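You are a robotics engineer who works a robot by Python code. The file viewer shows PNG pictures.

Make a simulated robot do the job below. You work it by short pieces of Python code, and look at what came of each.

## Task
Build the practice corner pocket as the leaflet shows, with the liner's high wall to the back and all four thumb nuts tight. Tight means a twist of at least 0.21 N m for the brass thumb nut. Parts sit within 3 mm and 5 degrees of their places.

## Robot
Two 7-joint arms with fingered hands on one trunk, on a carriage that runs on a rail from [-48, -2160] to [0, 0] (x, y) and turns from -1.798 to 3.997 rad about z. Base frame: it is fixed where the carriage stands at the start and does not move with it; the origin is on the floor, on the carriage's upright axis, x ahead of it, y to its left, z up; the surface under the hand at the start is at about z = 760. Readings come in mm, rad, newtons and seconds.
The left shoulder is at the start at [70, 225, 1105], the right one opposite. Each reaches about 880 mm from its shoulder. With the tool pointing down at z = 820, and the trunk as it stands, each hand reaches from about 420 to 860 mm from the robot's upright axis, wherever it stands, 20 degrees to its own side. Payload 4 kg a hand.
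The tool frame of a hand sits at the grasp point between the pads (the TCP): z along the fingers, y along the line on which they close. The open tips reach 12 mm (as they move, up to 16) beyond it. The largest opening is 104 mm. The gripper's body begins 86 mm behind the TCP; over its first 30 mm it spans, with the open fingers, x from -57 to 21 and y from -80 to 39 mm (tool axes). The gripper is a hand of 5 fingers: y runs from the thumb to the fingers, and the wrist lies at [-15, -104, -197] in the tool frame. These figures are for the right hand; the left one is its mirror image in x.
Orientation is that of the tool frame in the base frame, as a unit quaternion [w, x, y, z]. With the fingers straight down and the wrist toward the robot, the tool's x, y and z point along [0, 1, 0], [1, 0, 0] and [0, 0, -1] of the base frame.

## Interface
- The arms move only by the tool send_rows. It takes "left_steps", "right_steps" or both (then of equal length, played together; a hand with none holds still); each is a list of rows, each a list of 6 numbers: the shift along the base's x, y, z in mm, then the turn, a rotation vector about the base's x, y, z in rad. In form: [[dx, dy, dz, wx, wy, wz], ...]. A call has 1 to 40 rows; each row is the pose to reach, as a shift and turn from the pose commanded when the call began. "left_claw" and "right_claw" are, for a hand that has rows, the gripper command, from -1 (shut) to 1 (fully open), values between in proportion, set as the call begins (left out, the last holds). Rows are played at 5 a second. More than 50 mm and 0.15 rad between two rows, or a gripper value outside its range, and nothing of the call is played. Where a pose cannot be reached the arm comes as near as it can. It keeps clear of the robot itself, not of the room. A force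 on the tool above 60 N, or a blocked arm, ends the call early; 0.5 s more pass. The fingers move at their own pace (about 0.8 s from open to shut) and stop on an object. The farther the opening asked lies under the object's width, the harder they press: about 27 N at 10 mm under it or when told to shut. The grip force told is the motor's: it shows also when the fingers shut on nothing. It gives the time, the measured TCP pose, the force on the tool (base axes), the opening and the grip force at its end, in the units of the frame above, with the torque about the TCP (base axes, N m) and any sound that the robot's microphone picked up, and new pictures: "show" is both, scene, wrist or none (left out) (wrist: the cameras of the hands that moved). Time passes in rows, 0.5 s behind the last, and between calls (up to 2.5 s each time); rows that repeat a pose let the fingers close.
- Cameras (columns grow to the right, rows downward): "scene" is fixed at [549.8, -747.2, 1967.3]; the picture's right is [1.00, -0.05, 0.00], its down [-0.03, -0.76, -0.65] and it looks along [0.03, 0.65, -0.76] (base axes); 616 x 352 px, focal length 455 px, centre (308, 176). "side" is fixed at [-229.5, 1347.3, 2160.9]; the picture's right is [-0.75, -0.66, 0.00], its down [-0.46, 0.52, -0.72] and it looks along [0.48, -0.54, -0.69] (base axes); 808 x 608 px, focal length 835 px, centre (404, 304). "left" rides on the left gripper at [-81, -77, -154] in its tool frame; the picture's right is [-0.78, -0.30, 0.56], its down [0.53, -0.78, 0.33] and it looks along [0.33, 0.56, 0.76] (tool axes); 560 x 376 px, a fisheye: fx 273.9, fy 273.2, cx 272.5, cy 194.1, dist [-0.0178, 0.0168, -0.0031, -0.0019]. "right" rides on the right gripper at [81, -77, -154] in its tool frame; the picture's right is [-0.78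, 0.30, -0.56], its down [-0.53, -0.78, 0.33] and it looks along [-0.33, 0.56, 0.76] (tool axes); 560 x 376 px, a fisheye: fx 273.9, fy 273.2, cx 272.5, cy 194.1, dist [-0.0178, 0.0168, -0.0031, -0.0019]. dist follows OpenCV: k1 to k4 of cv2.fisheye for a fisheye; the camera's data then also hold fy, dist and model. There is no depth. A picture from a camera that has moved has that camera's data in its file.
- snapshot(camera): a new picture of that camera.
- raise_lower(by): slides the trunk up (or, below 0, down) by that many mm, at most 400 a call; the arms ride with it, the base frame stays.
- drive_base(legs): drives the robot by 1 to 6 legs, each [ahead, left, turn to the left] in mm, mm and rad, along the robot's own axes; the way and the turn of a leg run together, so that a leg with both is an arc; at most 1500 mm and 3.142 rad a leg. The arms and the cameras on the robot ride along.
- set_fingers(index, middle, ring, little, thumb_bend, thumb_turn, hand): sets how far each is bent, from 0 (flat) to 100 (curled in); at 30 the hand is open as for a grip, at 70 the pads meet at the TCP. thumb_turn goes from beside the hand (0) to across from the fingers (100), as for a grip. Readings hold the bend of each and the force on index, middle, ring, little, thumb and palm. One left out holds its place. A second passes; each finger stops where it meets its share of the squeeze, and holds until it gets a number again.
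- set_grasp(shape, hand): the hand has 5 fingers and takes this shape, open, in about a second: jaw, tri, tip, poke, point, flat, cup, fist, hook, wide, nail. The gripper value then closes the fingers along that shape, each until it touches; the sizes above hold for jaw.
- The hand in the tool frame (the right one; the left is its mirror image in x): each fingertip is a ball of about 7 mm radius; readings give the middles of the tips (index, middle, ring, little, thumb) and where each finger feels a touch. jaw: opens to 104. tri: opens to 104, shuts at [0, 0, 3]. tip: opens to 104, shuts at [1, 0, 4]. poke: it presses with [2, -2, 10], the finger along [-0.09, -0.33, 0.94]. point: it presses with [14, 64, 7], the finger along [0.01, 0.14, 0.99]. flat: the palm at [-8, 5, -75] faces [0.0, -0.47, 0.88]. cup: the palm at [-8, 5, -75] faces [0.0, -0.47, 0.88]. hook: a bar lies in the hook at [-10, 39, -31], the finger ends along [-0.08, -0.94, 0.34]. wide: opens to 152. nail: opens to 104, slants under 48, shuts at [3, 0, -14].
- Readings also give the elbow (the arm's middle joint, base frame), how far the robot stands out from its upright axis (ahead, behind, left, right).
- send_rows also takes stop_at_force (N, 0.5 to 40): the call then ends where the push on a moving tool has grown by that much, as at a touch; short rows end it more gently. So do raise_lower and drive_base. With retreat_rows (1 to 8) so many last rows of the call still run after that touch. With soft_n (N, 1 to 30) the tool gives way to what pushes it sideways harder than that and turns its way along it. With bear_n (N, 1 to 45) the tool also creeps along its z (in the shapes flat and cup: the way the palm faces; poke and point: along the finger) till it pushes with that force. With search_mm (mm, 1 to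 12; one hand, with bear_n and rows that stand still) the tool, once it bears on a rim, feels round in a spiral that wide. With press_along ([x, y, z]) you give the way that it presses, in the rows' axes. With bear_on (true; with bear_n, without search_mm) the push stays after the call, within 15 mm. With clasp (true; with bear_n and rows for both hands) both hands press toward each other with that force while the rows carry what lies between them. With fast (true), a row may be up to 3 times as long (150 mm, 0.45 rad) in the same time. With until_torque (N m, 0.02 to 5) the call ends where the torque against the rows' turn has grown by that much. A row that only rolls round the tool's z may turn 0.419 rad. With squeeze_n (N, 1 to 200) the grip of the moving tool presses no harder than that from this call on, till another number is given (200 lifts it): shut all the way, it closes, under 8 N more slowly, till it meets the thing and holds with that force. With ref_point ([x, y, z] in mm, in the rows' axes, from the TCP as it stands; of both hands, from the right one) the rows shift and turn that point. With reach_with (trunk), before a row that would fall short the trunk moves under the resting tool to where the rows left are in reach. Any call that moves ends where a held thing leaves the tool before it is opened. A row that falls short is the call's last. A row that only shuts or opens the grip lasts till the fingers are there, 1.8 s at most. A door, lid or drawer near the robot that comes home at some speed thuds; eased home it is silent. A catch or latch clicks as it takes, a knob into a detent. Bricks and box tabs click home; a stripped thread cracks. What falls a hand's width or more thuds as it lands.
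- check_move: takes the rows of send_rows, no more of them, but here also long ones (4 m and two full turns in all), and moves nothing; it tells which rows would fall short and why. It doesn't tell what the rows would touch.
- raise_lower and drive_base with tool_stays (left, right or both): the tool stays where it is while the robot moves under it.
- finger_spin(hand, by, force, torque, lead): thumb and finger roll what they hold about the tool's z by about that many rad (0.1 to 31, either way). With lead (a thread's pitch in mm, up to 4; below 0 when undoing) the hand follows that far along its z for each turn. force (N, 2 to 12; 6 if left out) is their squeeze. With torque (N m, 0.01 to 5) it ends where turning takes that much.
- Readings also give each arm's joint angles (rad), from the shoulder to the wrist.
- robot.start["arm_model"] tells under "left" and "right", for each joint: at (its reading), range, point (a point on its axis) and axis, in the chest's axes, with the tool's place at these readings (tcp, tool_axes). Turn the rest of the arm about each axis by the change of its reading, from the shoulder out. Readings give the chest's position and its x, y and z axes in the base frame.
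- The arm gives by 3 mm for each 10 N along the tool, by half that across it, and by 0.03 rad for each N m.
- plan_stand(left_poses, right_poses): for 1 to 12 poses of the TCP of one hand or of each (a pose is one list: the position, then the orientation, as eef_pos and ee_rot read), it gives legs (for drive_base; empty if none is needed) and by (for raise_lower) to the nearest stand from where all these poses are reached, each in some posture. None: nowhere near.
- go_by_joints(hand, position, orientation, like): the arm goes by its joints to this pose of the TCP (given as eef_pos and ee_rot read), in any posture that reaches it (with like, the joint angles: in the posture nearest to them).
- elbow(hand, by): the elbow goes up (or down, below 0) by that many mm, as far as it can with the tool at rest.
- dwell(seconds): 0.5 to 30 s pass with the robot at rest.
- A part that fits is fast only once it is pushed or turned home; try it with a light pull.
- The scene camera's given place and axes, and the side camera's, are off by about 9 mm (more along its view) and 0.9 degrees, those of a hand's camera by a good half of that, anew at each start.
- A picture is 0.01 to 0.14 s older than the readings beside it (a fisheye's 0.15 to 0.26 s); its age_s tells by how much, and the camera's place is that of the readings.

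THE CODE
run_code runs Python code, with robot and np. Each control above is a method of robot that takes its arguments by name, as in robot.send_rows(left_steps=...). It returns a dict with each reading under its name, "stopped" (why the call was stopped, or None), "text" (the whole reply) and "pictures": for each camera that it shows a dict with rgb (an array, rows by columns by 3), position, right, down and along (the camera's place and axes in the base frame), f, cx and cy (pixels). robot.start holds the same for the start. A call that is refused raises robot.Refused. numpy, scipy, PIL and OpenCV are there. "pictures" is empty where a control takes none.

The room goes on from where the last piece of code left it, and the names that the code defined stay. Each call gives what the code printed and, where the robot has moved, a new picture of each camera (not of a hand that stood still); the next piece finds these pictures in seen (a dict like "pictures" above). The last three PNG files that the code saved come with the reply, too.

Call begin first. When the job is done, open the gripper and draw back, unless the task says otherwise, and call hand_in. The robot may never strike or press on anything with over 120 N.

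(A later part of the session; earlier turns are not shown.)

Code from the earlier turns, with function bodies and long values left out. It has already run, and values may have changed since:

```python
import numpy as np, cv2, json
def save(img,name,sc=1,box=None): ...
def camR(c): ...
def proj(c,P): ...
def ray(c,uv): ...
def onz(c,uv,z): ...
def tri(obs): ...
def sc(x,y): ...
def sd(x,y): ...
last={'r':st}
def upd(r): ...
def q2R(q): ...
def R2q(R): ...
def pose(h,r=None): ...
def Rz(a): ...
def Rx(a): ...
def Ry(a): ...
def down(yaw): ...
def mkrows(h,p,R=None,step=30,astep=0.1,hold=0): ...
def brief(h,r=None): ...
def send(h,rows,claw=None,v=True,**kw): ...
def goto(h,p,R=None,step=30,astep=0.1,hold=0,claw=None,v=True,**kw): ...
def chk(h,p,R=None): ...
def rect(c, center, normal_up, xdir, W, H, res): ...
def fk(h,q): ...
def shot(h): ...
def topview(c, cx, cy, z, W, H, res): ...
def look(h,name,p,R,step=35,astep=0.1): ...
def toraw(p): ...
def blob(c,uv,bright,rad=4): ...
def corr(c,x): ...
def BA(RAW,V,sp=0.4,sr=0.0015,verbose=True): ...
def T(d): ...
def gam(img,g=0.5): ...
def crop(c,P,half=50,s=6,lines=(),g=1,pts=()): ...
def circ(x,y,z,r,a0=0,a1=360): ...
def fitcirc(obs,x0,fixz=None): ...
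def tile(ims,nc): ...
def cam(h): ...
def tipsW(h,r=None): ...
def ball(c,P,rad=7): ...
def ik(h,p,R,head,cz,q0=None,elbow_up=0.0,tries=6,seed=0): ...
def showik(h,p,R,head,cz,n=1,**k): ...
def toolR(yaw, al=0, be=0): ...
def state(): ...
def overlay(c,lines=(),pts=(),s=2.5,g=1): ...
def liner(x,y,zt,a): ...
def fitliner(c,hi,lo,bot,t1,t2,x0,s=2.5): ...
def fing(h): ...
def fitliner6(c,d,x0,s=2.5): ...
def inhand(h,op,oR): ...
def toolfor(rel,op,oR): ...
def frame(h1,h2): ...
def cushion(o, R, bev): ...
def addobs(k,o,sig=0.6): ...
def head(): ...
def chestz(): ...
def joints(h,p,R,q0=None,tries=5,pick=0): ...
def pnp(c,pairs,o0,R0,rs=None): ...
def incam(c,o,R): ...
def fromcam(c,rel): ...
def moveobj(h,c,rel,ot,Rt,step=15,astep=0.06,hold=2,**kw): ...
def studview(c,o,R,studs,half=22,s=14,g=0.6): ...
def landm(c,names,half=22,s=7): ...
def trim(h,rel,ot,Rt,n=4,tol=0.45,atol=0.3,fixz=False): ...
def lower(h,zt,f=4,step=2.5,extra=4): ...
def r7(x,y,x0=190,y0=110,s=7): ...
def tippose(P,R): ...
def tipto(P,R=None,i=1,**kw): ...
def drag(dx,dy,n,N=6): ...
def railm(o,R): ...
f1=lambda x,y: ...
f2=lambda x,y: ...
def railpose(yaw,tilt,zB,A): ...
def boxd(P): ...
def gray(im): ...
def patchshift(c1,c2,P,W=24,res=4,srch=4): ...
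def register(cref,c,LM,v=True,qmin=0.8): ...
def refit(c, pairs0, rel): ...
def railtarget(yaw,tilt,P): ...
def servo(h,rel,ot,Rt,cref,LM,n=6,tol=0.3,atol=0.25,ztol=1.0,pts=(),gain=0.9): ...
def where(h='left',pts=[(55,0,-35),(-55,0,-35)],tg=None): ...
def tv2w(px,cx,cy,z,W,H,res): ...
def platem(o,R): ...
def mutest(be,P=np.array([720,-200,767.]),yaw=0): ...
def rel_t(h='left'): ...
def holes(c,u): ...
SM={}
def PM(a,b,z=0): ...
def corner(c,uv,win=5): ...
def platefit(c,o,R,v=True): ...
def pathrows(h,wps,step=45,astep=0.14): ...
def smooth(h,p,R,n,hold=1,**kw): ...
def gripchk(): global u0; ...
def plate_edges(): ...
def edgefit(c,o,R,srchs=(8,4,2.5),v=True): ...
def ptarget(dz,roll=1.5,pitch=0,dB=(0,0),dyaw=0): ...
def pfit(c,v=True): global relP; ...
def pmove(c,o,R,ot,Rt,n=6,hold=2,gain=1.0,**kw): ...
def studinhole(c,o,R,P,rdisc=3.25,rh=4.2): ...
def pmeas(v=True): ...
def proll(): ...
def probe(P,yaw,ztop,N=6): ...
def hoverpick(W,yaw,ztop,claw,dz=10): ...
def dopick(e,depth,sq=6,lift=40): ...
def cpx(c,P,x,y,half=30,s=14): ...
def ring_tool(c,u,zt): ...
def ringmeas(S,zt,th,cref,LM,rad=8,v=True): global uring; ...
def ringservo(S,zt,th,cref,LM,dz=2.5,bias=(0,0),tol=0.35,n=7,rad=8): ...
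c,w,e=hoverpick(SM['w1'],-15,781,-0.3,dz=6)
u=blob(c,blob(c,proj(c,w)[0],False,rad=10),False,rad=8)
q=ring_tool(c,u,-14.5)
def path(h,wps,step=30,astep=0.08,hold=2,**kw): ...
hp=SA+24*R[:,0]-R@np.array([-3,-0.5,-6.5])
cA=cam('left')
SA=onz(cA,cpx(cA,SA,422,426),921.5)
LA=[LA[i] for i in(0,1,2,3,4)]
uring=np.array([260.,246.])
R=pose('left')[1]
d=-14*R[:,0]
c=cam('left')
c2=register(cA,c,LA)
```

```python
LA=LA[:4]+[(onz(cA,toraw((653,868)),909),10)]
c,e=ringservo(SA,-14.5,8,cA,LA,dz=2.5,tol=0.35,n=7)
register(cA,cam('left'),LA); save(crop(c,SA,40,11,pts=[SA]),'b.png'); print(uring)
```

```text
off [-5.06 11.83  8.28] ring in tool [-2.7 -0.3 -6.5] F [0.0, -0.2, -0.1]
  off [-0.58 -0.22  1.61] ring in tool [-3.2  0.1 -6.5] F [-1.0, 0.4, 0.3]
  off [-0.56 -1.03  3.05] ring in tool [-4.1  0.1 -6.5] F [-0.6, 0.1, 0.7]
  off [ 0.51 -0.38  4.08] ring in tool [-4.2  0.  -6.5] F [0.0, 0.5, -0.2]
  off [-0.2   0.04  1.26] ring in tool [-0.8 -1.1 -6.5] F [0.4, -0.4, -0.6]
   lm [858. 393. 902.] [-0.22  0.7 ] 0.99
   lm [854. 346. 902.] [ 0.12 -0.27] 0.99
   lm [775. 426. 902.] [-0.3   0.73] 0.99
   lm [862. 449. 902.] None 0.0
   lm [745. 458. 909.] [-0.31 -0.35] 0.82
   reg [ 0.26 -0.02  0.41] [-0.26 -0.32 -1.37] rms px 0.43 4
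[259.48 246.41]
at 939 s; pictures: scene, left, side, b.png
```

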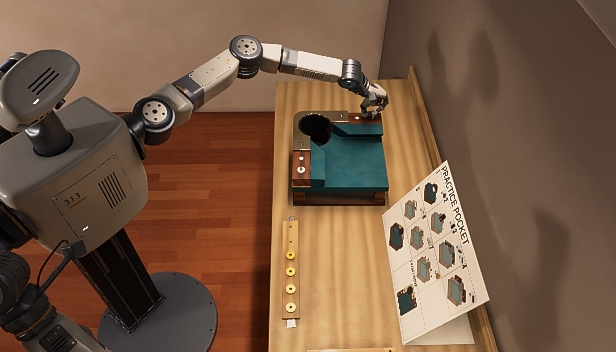

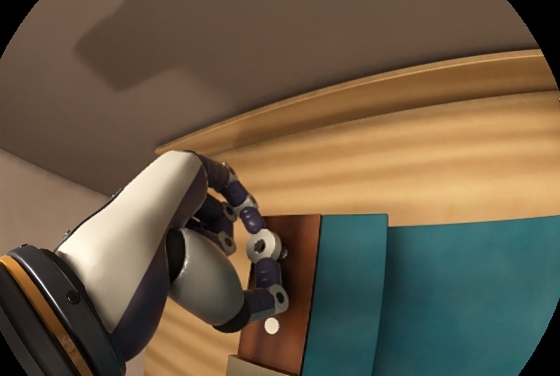

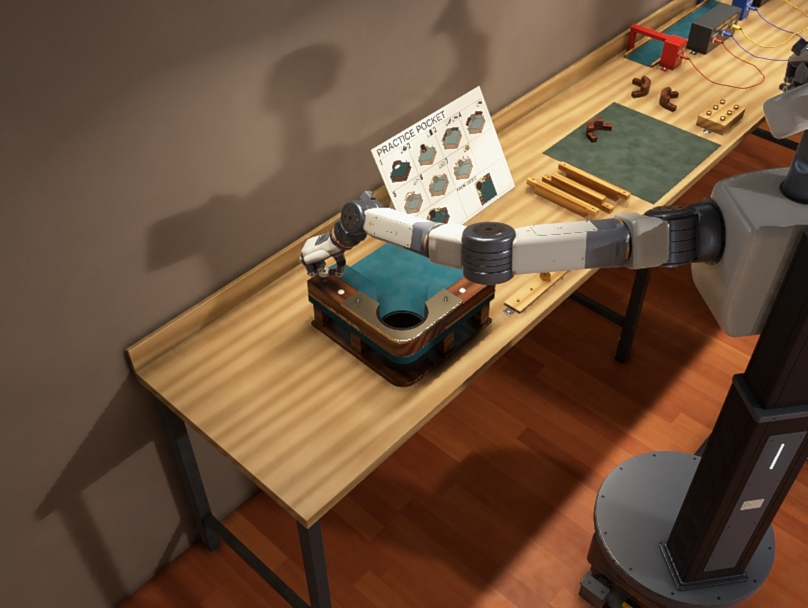

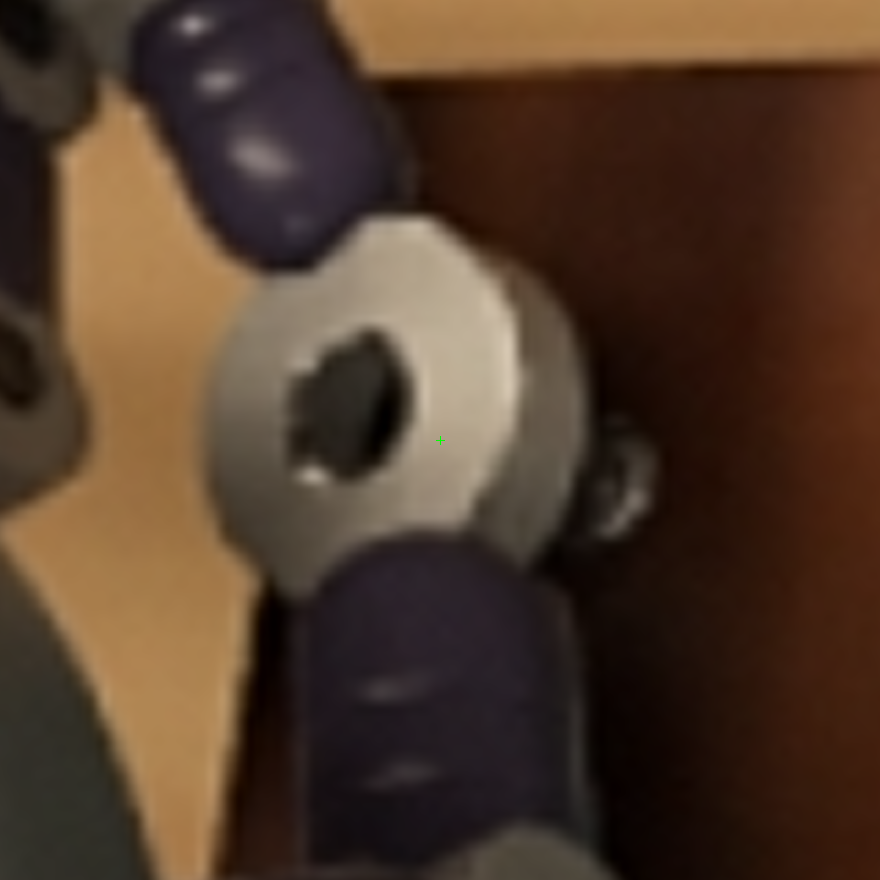

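```python
send('left',[[0,0,-0.8*(i+1),0,0,0] for i in range(10)]+[[0,0,-8,0,0,0]]*2,stop_at_force=2.0); rel_t()
c,e=ringmeas(SA,-14.5,8,cA,LA); save(crop(c,SA,40,11,pts=[SA]),'b.png'); print(uring)
```

```text
left t 941.3 pos [829.7 425.3 910.6] z [-0.  0. -1.] yaw 27.1 F [0.1, 0.9, 0.4] T [0.0, -0.01, 0.03] w 17.7 g 5.8 stop None
   touch-tip [[1.7, -5.3, 2.4], None, None, None, [1.3, 5.7, -0.3]] ff [6.7, 0.0, 0.0, 0.1, 5.7, 0.0] tips [[-3.5, 16.2, -13.7], [9.4, -2.1, -57.8], [-4.3, -17.9, -14.1]]
  off [-0.3   0.38 -5.35] ring in tool [-3.1  0.1 -6.5] F [0.1, 0.9, 0.4]
[260.11 246.46]
at 941 s; pictures: scene, left, side, b.png
```

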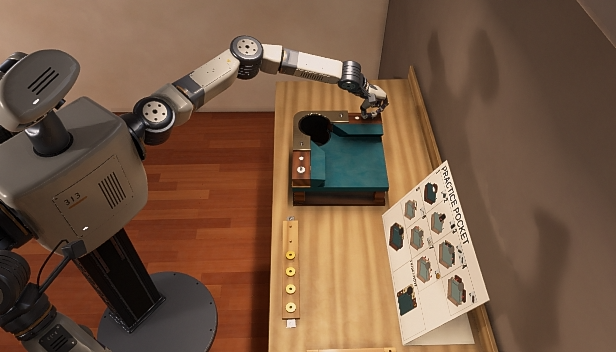

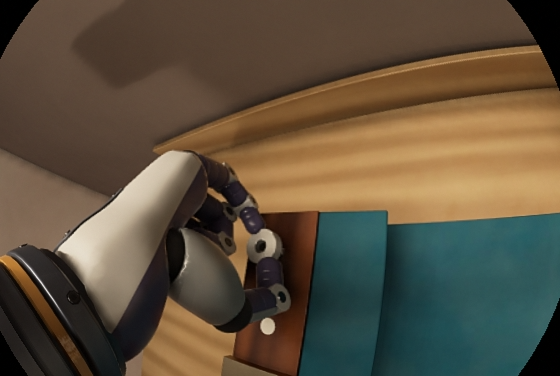

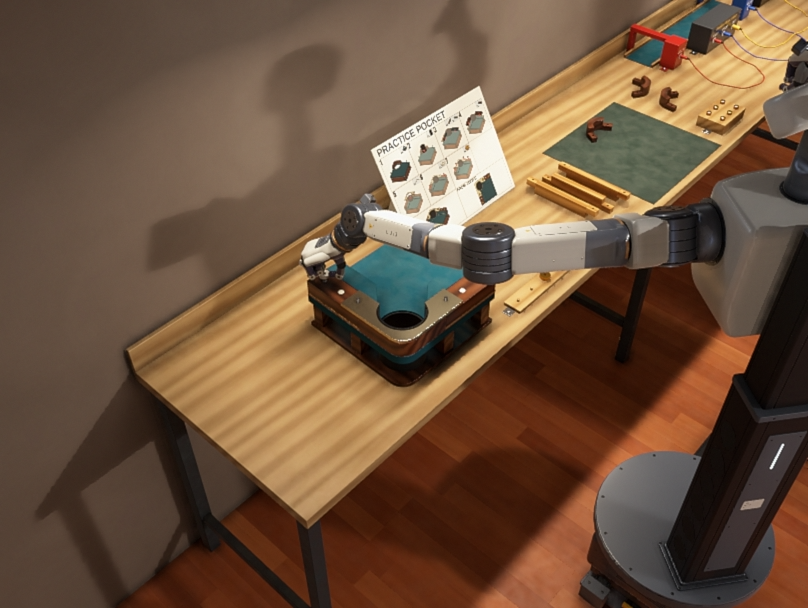

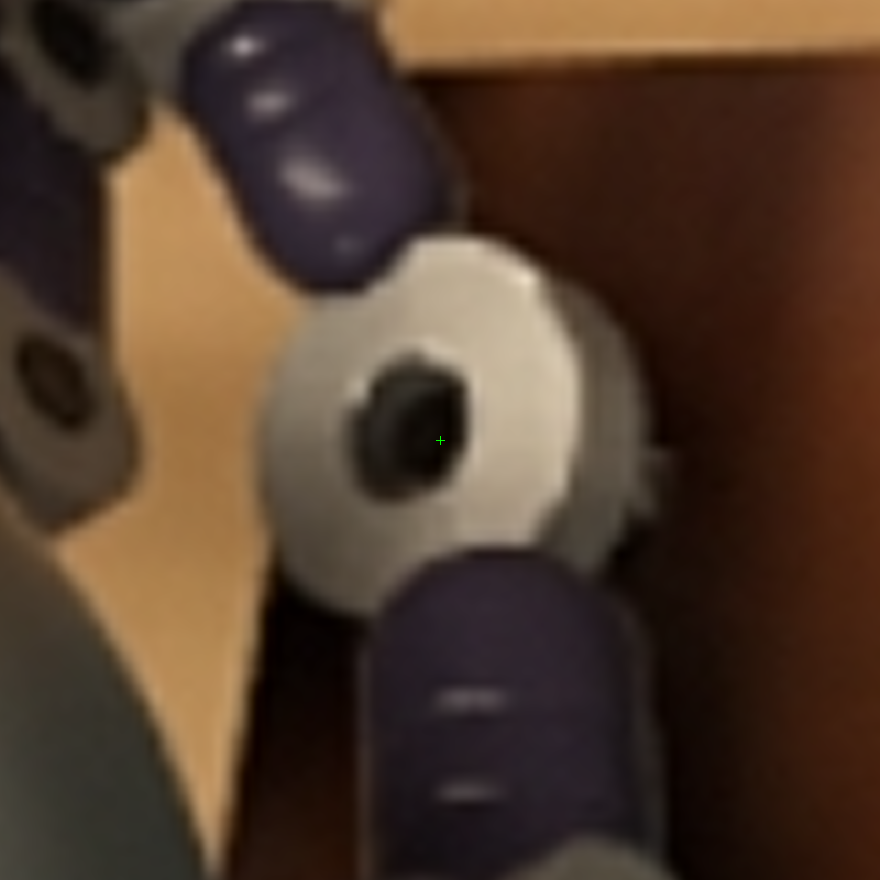

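```python
send('left',[[0,0,-1.2*(i+1),0,0,0] for i in range(15)]+[[0,0,-18,0,0,0]]*2,stop_at_force=3.5); rel_t()
c=cam('left'); save(crop(c,SA,40,11,pts=[SA]),'b.png')
```

```text
left t 944.9 pos [829.8 426.1 895.5] z [-0.  0. -1.] yaw 27.1 F [0.0, -0.8, 0.2] T [0.03, 0.0, 0.01] w 18.0 g 6.0 stop stopped in row 16 (left hand): the force on the tool changed by as much as was asked; the commanded pose now lies on the row's line, as far along as the tool got
   touch-tip [[0.8, -4.4, 1.5], None, None, None, [0.1, 5.0, -0.4]] ff [6.1, 0.0, 0.1, 0.0, 6.0, 0.0] tips [[-2.9, 15.1, -13.9], [9.4, -2.1, -57.8], [-2.8, -17.8, -13.8]]
at 945 s; pictures: scene, left, side, b.png
```

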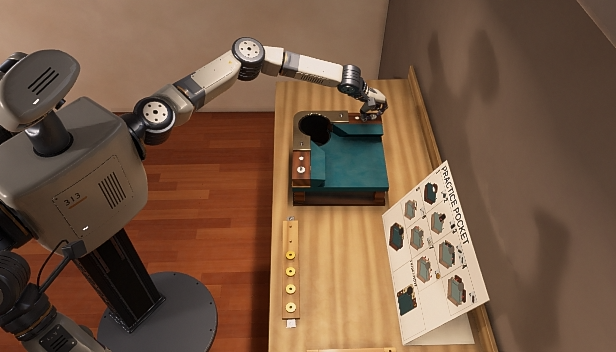

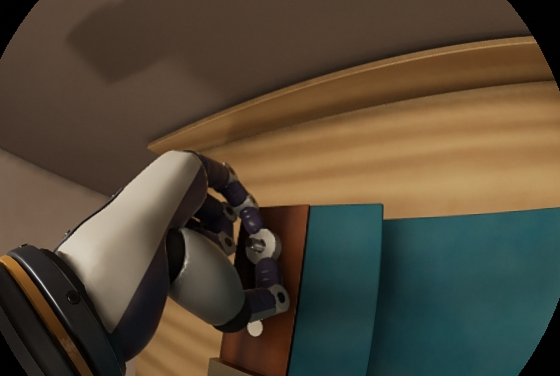

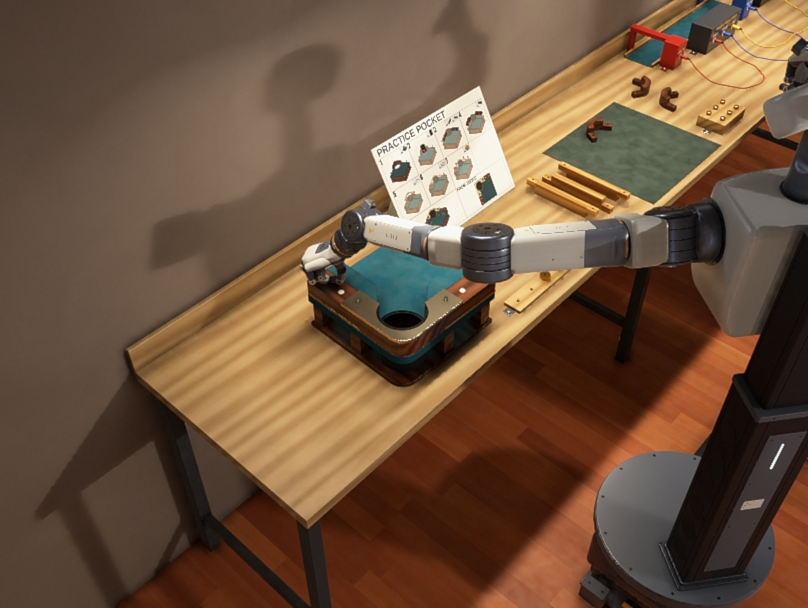

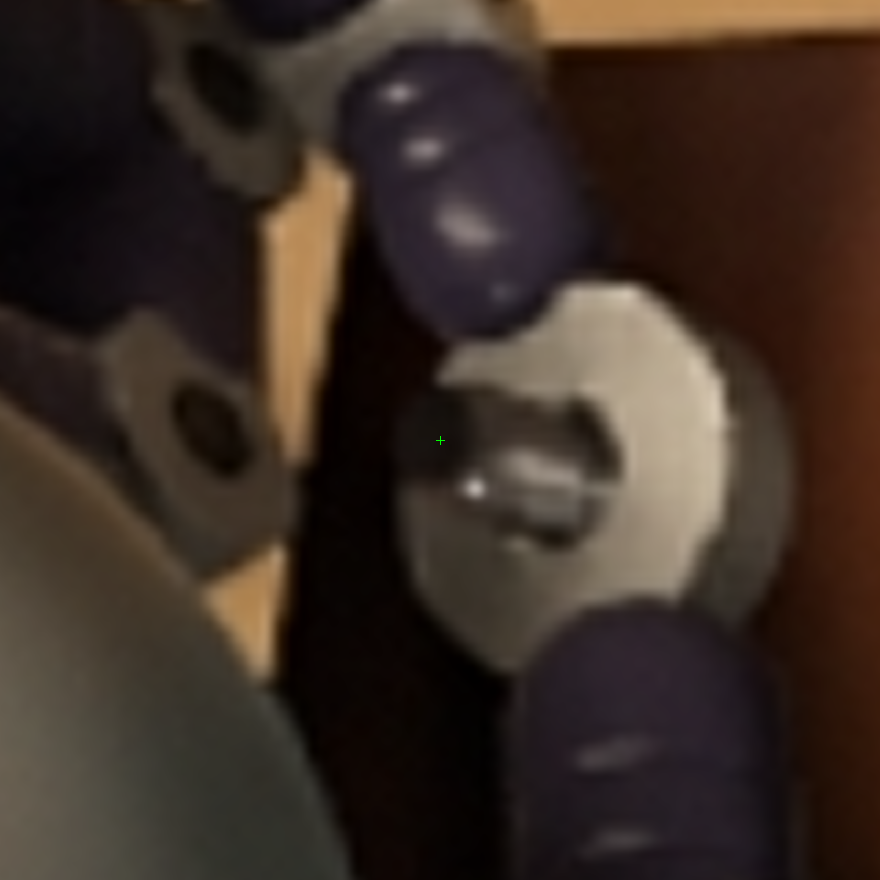

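```python
send('left',[[0,0,0.5,0,0,0]]*5,claw=-0.2); rel_t()
send('left',[[0,0,5*(i+1),0,0,0] for i in range(6)]+[[0,0,45,0,0,0],[0,0,60,0,0,0]]+[[0,0,70,0,0,0]]*4)
c=cam('left'); save(tile([crop(c,np.r_[SA[:2],910],25,14,lines=[circ(SA[0],SA[1],902,12),circ(SA[0],SA[1],910,12),circ(*SA,3.25)]),crop(c,np.r_[SA[:2],910],25,14)],2),'b.png')
path('left',[([620,120,965],toolR(0)),([560,-30,900],toolR(-25)),([532,-36,860],toolR(-30))],step=35)
r=upd(robot.set_grasp(shape='tip',hand='left')); fing('left')
send('left',[[0,0,0,0,0,0]]*5,claw=-0.2); fing('left')
c=cam('left'); save(crop(c,SM['n1'],40,11),'a.png')
```

```text
left t 947.0 pos [829.8 426.1 895.6] z [-0.  0. -1.] yaw 27.1 F [-0.3, -0.5, 1.3] T [0.01, -0.04, -0.01] w 42.0 g 0.0 stop None
   touch-tip [[-3.7, -3.3, 8.4], None, None, None, None] ff [0.8, 0.1, 0.0, 0.0, 0.0, 0.1] tips [[-1.6, 27.7, -14.0], [8.1, -3.7, -47.6], [-0.8, -28.8, -15.8]]
left t 949.5 pos [829.6 427.3 966. ] z [-0.  0. -1.] yaw 27.1 F [0.4, 0.6, -0.1] T [0.01, -0.01, 0.04] w 42.0 g 0.0 stop None
left t 953.8 pos [533.2 -38.1 859.9] z [ 0. -0. -1.] yaw -30.0 F [0.1, 0.1, -0.3] T [0.04, 0.04, -0.04] w 42.0 g 0.1 stop None
  bend [33.0, 93.0, 95.0, 96.0, 34.0, 98.0] ff [0.0, 0.0, 0.1, 0.0, 0.0, 0.0] w 92.4 g 0.1
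  tips [[0.2, 55.6, 3.4], [8.1, -3.7, -47.6], [24.8, -6.7, -56.1], [35.5, -7.9, -62.2], [-1.4, -57.3, 2.3]]
left t 957.1 pos [533.2 -37.9 860.2] z [-0.   -0.01 -1.  ] yaw -30.0 F [0.0, -0.6, 0.1] T [0.0, 0.0, -0.01] w 41.6 g 0.0 stop None
  bend [54.0, 93.0, 95.0, 96.0, 55.0, 100.0] ff [0.0, 0.0, 0.1, 0.0, 0.1, 0.1] w 41.6 g 0.0
  tips [[0.1, 27.9, 3.7], [8.1, -3.7, -47.6], [24.8, -6.7, -56.1], [36.8, -8.5, -62.2], [1.0, -28.9, 2.8]]
at 957 s; pictures: scene, left, side, b.png, a.png
```

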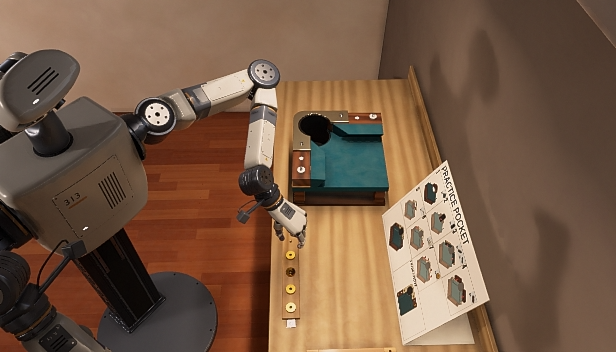

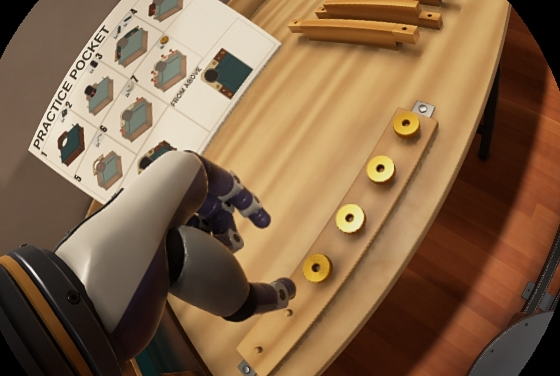

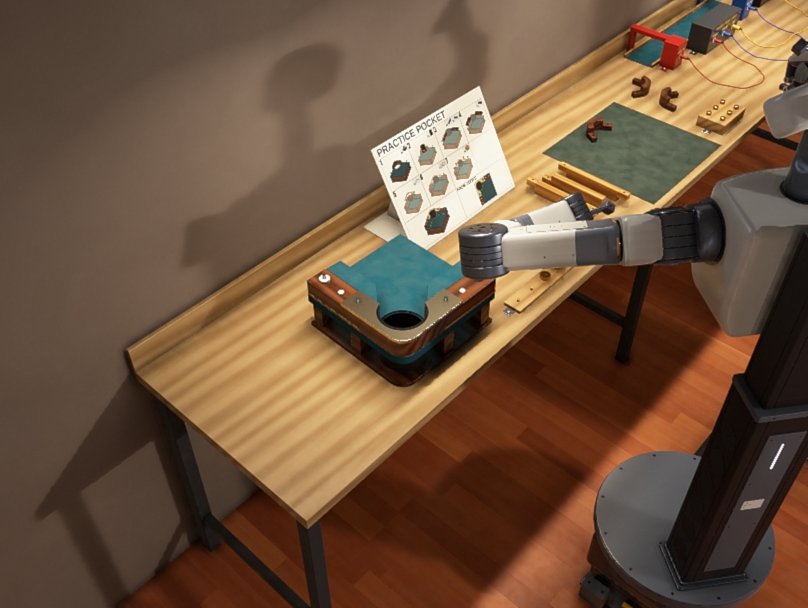

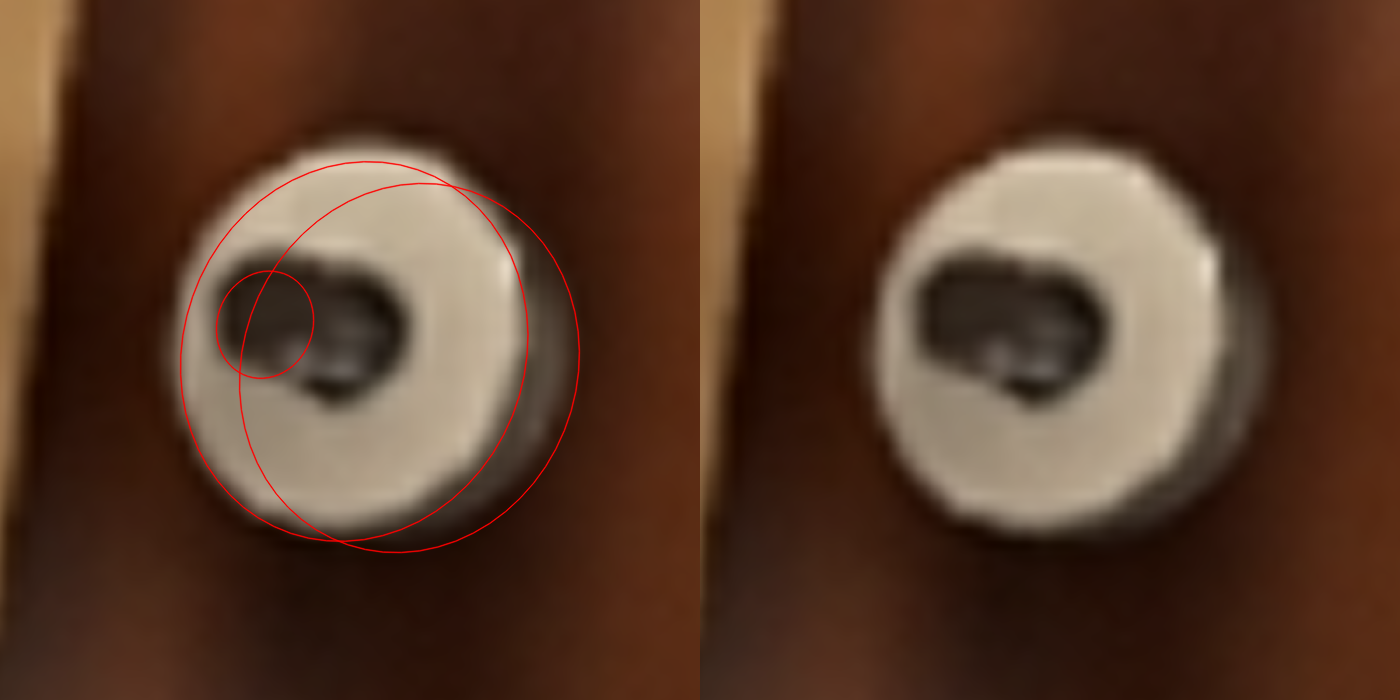

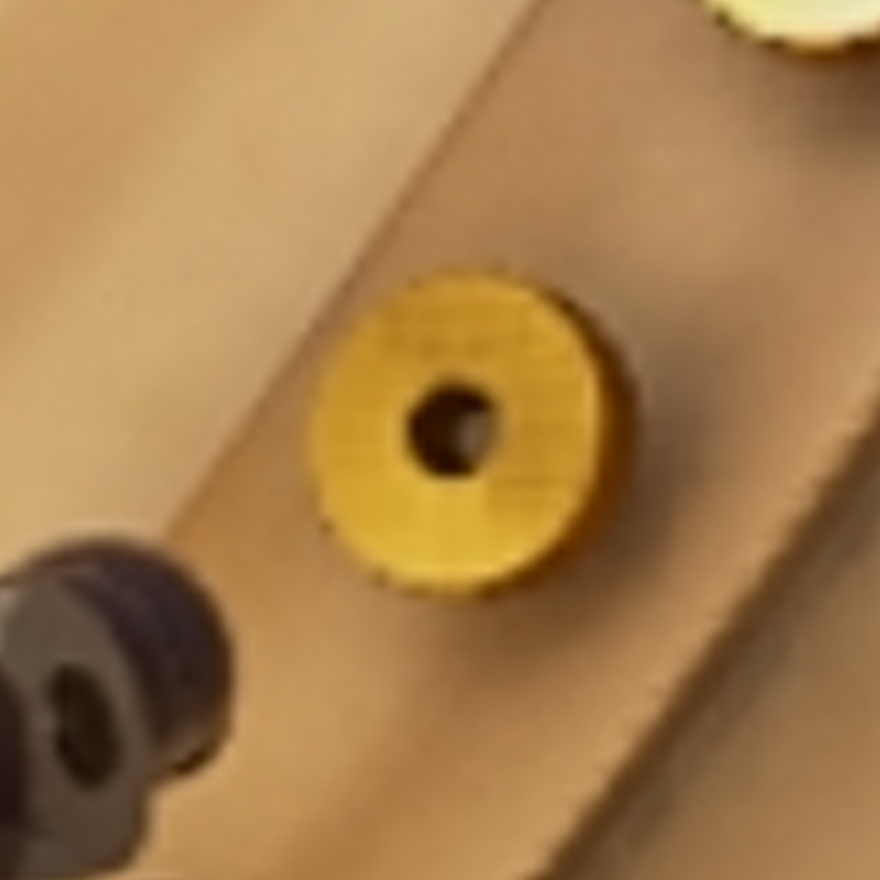

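```python
def holeat(c,P,rad=7):
    return blob(c,blob(c,proj(c,P)[0],False,rad=rad+2),False,rad=rad)
def centre_on(W,ztop,zt,want=(0.5,-0.5),tol=0.6,n=5,g=0.7):
    # move so that the top hole centre (world height ztop) is at tool (want, zt)
    for k in range(n):
        c=cam('left'); u=holeat(c,np.r_[W[:2],ztop]); W=onz(c,u,ztop); p,R=pose('left')
        q=R.T@(W-p); e=q-[want[0],want[1],zt]; print('  in tool',np.round(q,1),'u',np.round(u,1),'W',np.round(W,1))
        if np.hypot(*e[:2])<tol and abs(e[2])<0.9: break
        if k<n-1:
            d=R@e*(1 if np.linalg.norm(e)>5 else g); m=int(np.linalg.norm(d)//5)+1
            send('left',[list(np.r_[d*(i+1)/m,0,0,0]) for i in range(m)]+[list(np.r_[d,0,0,0])]*3,v=False,**({'stop_at_force':3} if d[2]<-3 else {}))
    return c,W
path('left',[([529.6,-36,806],toolR(-30))],step=12,hold=4)
c,W=centre_on(SM['n1'],786,19,n=3)
save(crop(c,W,45,10,lines=[circ(*W,14),circ(W[0],W[1],772,14)]),'a.png')
```

```text
left t 959.0 pos [527.6 -35.3 804.9] z [-0.  0. -1.] yaw -29.8 F [0.2, 0.1, 0.4] T [0.01, 0.0, 0.02] w 41.6 g 0.1 stop None
  in tool [ 1.3  4.3 18.9] u [282.2 252.3] W [531.9 -36.2 786. ]
  in tool [ 1.5 -0.7 19.3] u [284.3 256.7] W [532.4 -35.8 786. ]
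  in tool [ 0.4  0.5 20.7] u [285.  255.2] W [531.9 -36.6 786. ]
at 961 s; pictures: scene, left, side, a.png
```

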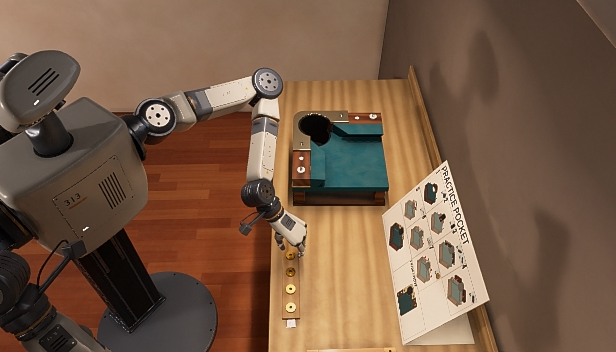

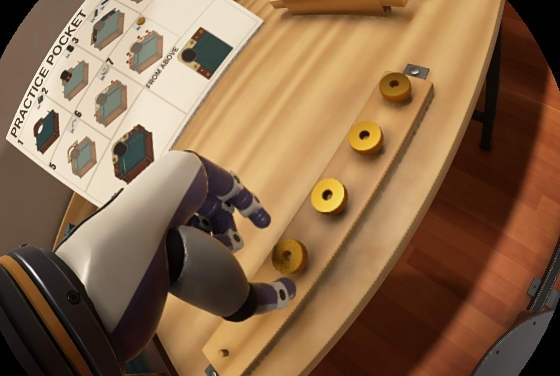

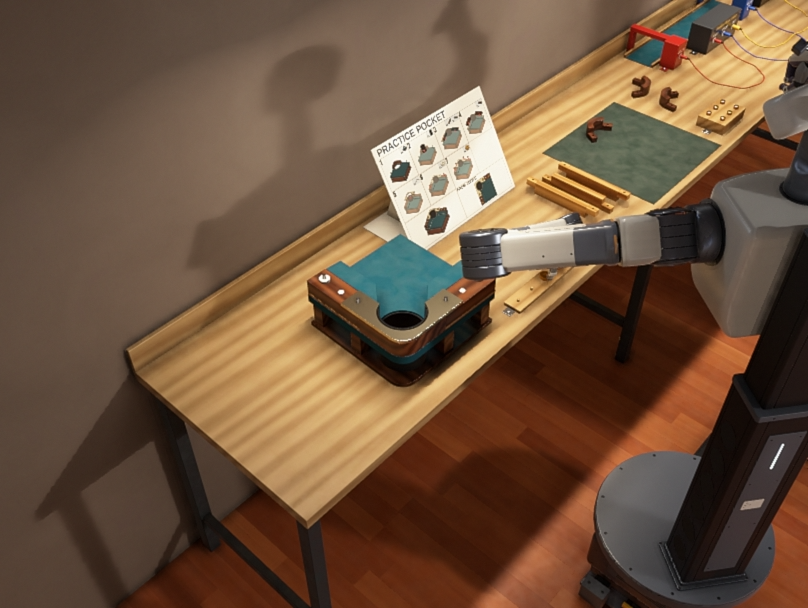

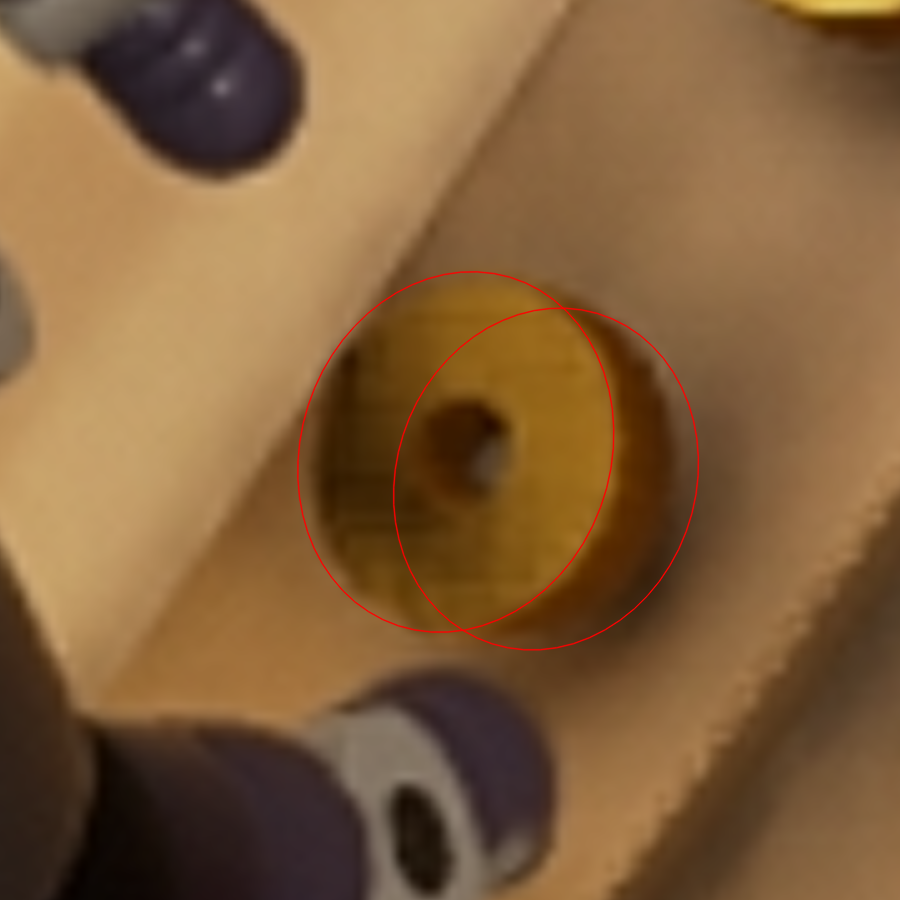

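```python
from scipy.ndimage import map_coordinates
from scipy.optimize import minimize
def samp(c,P):
    u=proj(c,P); im=c.setdefault('_f',np.sqrt(c['rgb'].astype(float)))
    return np.stack([map_coordinates(im[...,k],[u[:,1],u[:,0]],order=1,mode='nearest') for k in range(3)],1)
def cscore(c,C,r,Rm=np.eye(3),d=0.5,n=72):
    a=np.linspace(0,2*np.pi,n,endpoint=False); e=np.c_[np.cos(a),np.sin(a),0*a]@Rm.T
    return np.linalg.norm(samp(c,C+e*(r+d))-samp(c,C+e*(r-d)),axis=1)
def fitcirc(c,C,rs,span=2.0,st=0.25,Rm=np.eye(3)):
    best=(-1,None)
    for dx in np.arange(-span,span+1e-6,st):
        for dy in np.arange(-span,span+1e-6,st):
            P=C+Rm@[dx,dy,0]; s=sum(np.sqrt(cscore(c,P,r,Rm)).mean() for r in rs)
            if s>best[0]: best=(s,P)
    return best
for r in(13,13.25,13.5,13.75,14,14.25):
    s,P=fitcirc(c,W,[r]); print(r,round(s,3),P)
for r in(3.25,3.5,3.75,4,4.25,4.5):
    s,P=fitcirc(c,W,[r]); print(r,round(s,3),P)
s,P=fitcirc(c,W,[13.5,4])
save(tile([crop(c,P,28,12,lines=[circ(*P,13.5),circ(*P,4),circ(P[0],P[1],776,13.5)]),crop(c,SM['n4']-[0,0,6],28,12,g=0.7)],2),'a.png')
```

```text
13 1.486 [530.41 -36.85 786.  ]
13.25 1.549 [530.66 -36.85 786.  ]
13.5 1.592 [530.91 -37.1  786.  ]
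13.75 1.578 [531.16 -37.1  786.  ]
14 1.537 [531.16 -37.35 786.  ]
14.25 1.437 [531.41 -37.1  786.  ]
3.25 1.529 [531.66 -37.85 786.  ]
3.5 1.582 [531.16 -37.6  786.  ]
3.75 1.606 [530.91 -37.6  786.  ]
4 1.573 [530.91 -37.35 786.  ]
4.25 1.48 [530.91 -37.1  786.  ]
4.5 1.428 [530.66 -36.85 786.  ]
at 961 s; pictures: a.png
```

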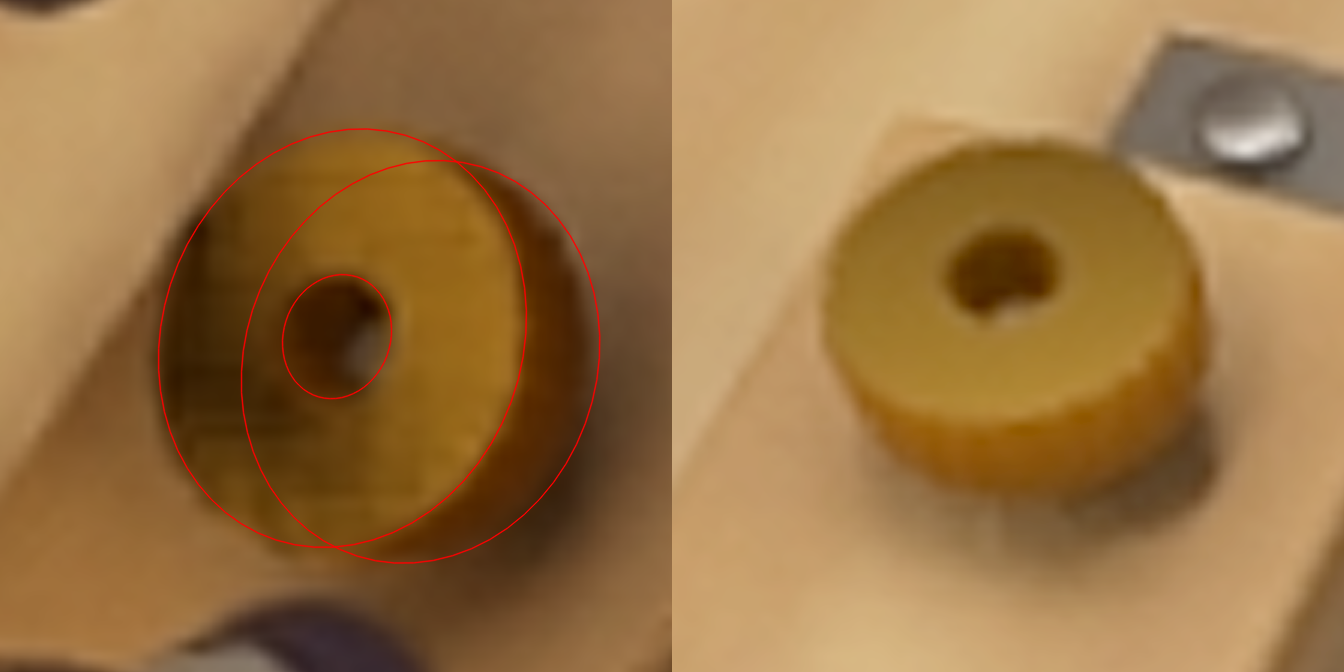

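```python
def centre_on(W,ztop,zt,want=(0.5,-0.5),tol=0.6,n=5,g=0.7,span=2.5):
    for k in range(n):
        c=cam('left'); u=holeat(c,np.r_[W[:2],ztop]); W0=onz(c,u,ztop); s,W=fitcirc(c,W0,[13.5,3.8],span,0.25); p,R=pose('left')
        q=R.T@(W-p); e=q-[want[0],want[1],zt]; print('  in tool',np.round(q,1),'W',np.round(W,1),'blob d',np.round(W0-W,1)[:2],'s %.2f'%s,'F',last['r']['left_force'])
        if np.hypot(*e[:2])<tol and abs(e[2])<0.9: break
        if k<n-1:
            d=R@e*(1 if np.linalg.norm(e)>5 else g); m=int(np.linalg.norm(d)//3)+1
            send('left',[list(np.r_[d*(i+1)/m,0,0,0]) for i in range(m)]+[list(np.r_[d,0,0,0])]*3,v=False,**({'stop_at_force':3} if d[2]<-3 else {}))
            if last['r']['stopped']: print(last['r']['stopped'])
    return c,W
c,W=centre_on(P,786,-0.5,n=5); brief('left'); rel_t()
save(crop(c,W,45,10,lines=[circ(*W,13.5),circ(*W,3.8)]),'a.png')
```

```text
in tool [-0.8  0.  20.7] W [530.9 -37.4 786. ] blob d [1.  0.8] s 3.21 F [0.6, -0.2, -0.2]
  in tool [-0.8 -3.1 -1.9] W [530.2 -36.2 786. ] blob d [0.2 0. ] s 3.31 F [-0.2, -0.1, 0.1]
  in tool [ 1.2  0.2 -1.7] W [531.7 -36.9 786. ] blob d [0.2 0.2] s 3.36 F [0.7, 0.3, -0.1]
  in tool [-1.  -1.5  0.4] W [530.6 -38.4 786. ] blob d [0.2 0. ] s 3.41 F [-0.8, -0.2, 0.3]
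  in tool [ 1.3  0.6 -1.4] W [531.6 -37.2 786. ] blob d [0.  0.5] s 3.28 F [0.2, -0.4, -0.2]
left t 965.9 pos [530.4 -38.  784.6] z [-0.  0. -1.] yaw -29.8 F [0.2, -0.4, -0.2] T [0.01, 0.01, 0.03] w 41.6 g 0.0 stop None
   touch-tip None ff [0.0, 0.0, 0.1, 0.1, 0.0, 0.0] tips [[0.1, 27.9, 3.7], [8.1, -3.7, -47.6], [1.0, -28.9, 2.8]]
at 966 s; pictures: scene, left, side, a.png
```

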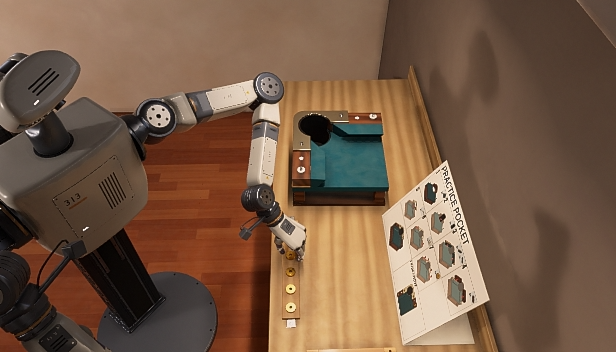

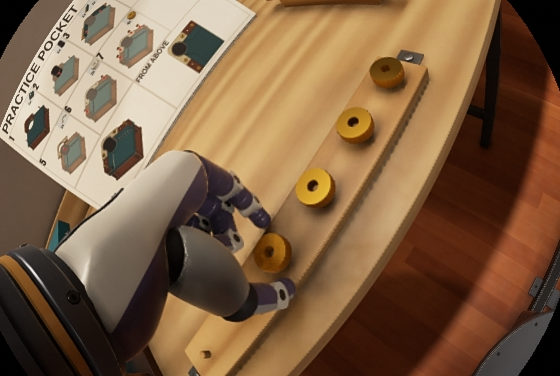

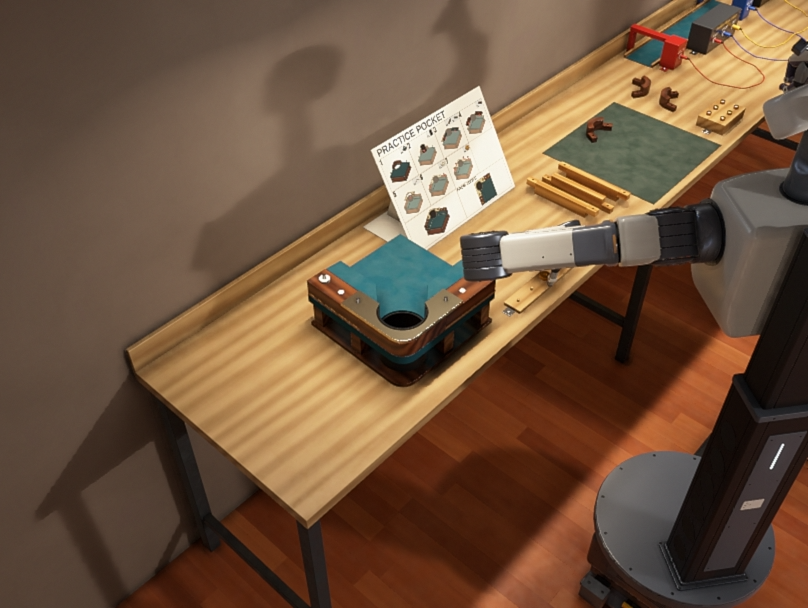

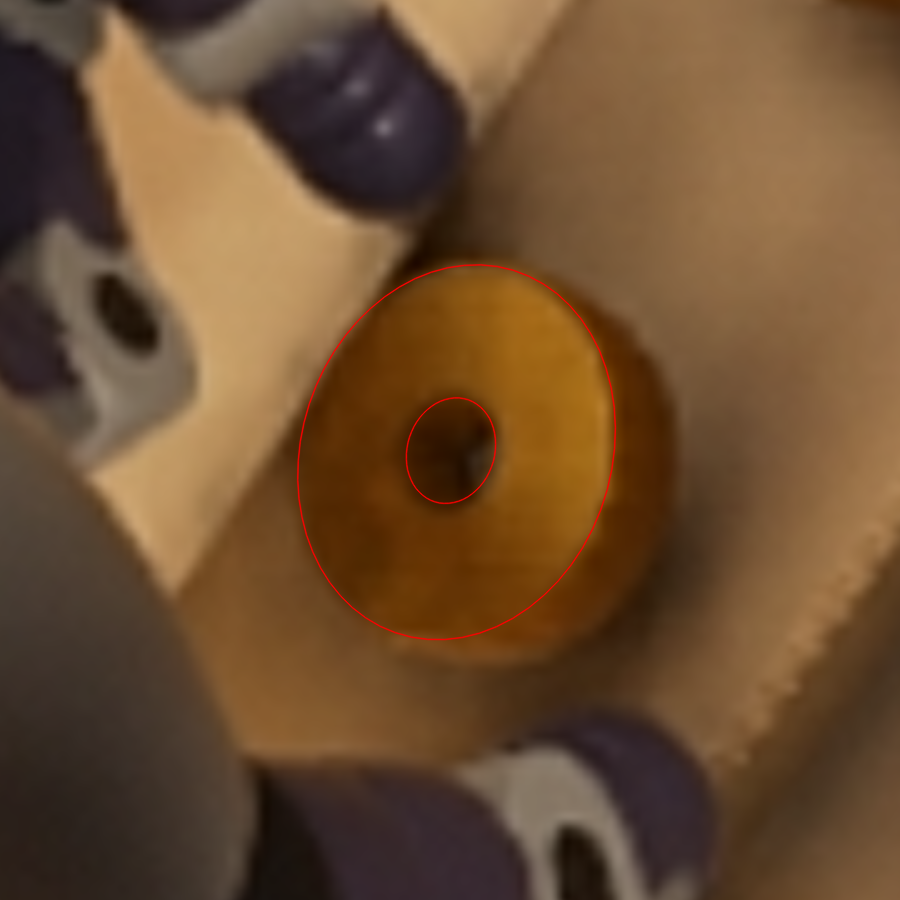

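```python
send('left',[[0,0,0,0,0,0]]*8,claw=-1,squeeze_n=6); rel_t()
c1=cam('left')
send('left',[[0,0,2*(i+1),0,0,0] for i in range(8)]+[[0,0,24,0,0,0],[0,0,32,0,0,0]]+[[0,0,40,0,0,0]]*3); rel_t()
c=cam('left')
def inhand(c,u0,zt,rs=(13.5,3.8)):
    q0=ring_tool(c,u0,zt); s,P=fitcirc(c,c['tp']+c['tR']@q0,rs,2.5,0.25,c['tR']); return P,c['tR'].T@(P-c['tp']),s
P,q,s=inhand(c,np.array([271,250.]),-0.5); print(q,s,proj(c,P))
save(tile([crop(c1,W,35,10),crop(c,P,35,10,lines=[circ(*P,13.5),circ(*P,3.8),circ(P[0],P[1],P[2]-9,13.5)])],2),'a.png')
```

```text
left t 968.5 pos [530.  -37.9 784.7] z [ 0.  0. -1.] yaw -29.8 F [-1.1, 0.3, -0.1] T [0.02, -0.02, 0.01] w 19.8 g 6.2 stop None
   touch-tip [[0.0, -4.2, 0.0], None, None, None, [0.9, 5.4, 0.1]] ff [5.7, 0.0, 0.0, 0.1, 6.4, 0.1] tips [[-0.3, 17.5, 3.9], [7.6, -1.7, -57.9], [0.3, -19.0, 3.0]]
left t 971.2 pos [530.  -37.  824.9] z [ 0.  0. -1.] yaw -29.8 F [0.2, 0.8, -0.1] T [0.01, 0.01, -0.01] w 19.7 g 6.5 stop None
   touch-tip [[0.3, -4.6, -0.4], None, None, None, [0.2, 5.3, 0.5]] ff [5.8, 0.0, 0.1, 0.0, 5.9, 0.0] tips [[-0.3, 17.5, 3.9], [7.3, -2.1, -58.9], [0.1, -17.7, 2.6]]
[-0.36  3.41 -0.5 ] 3.4436761685189383 [[268.05 249.11]]
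at 971 s; pictures: scene, left, side, a.png
```

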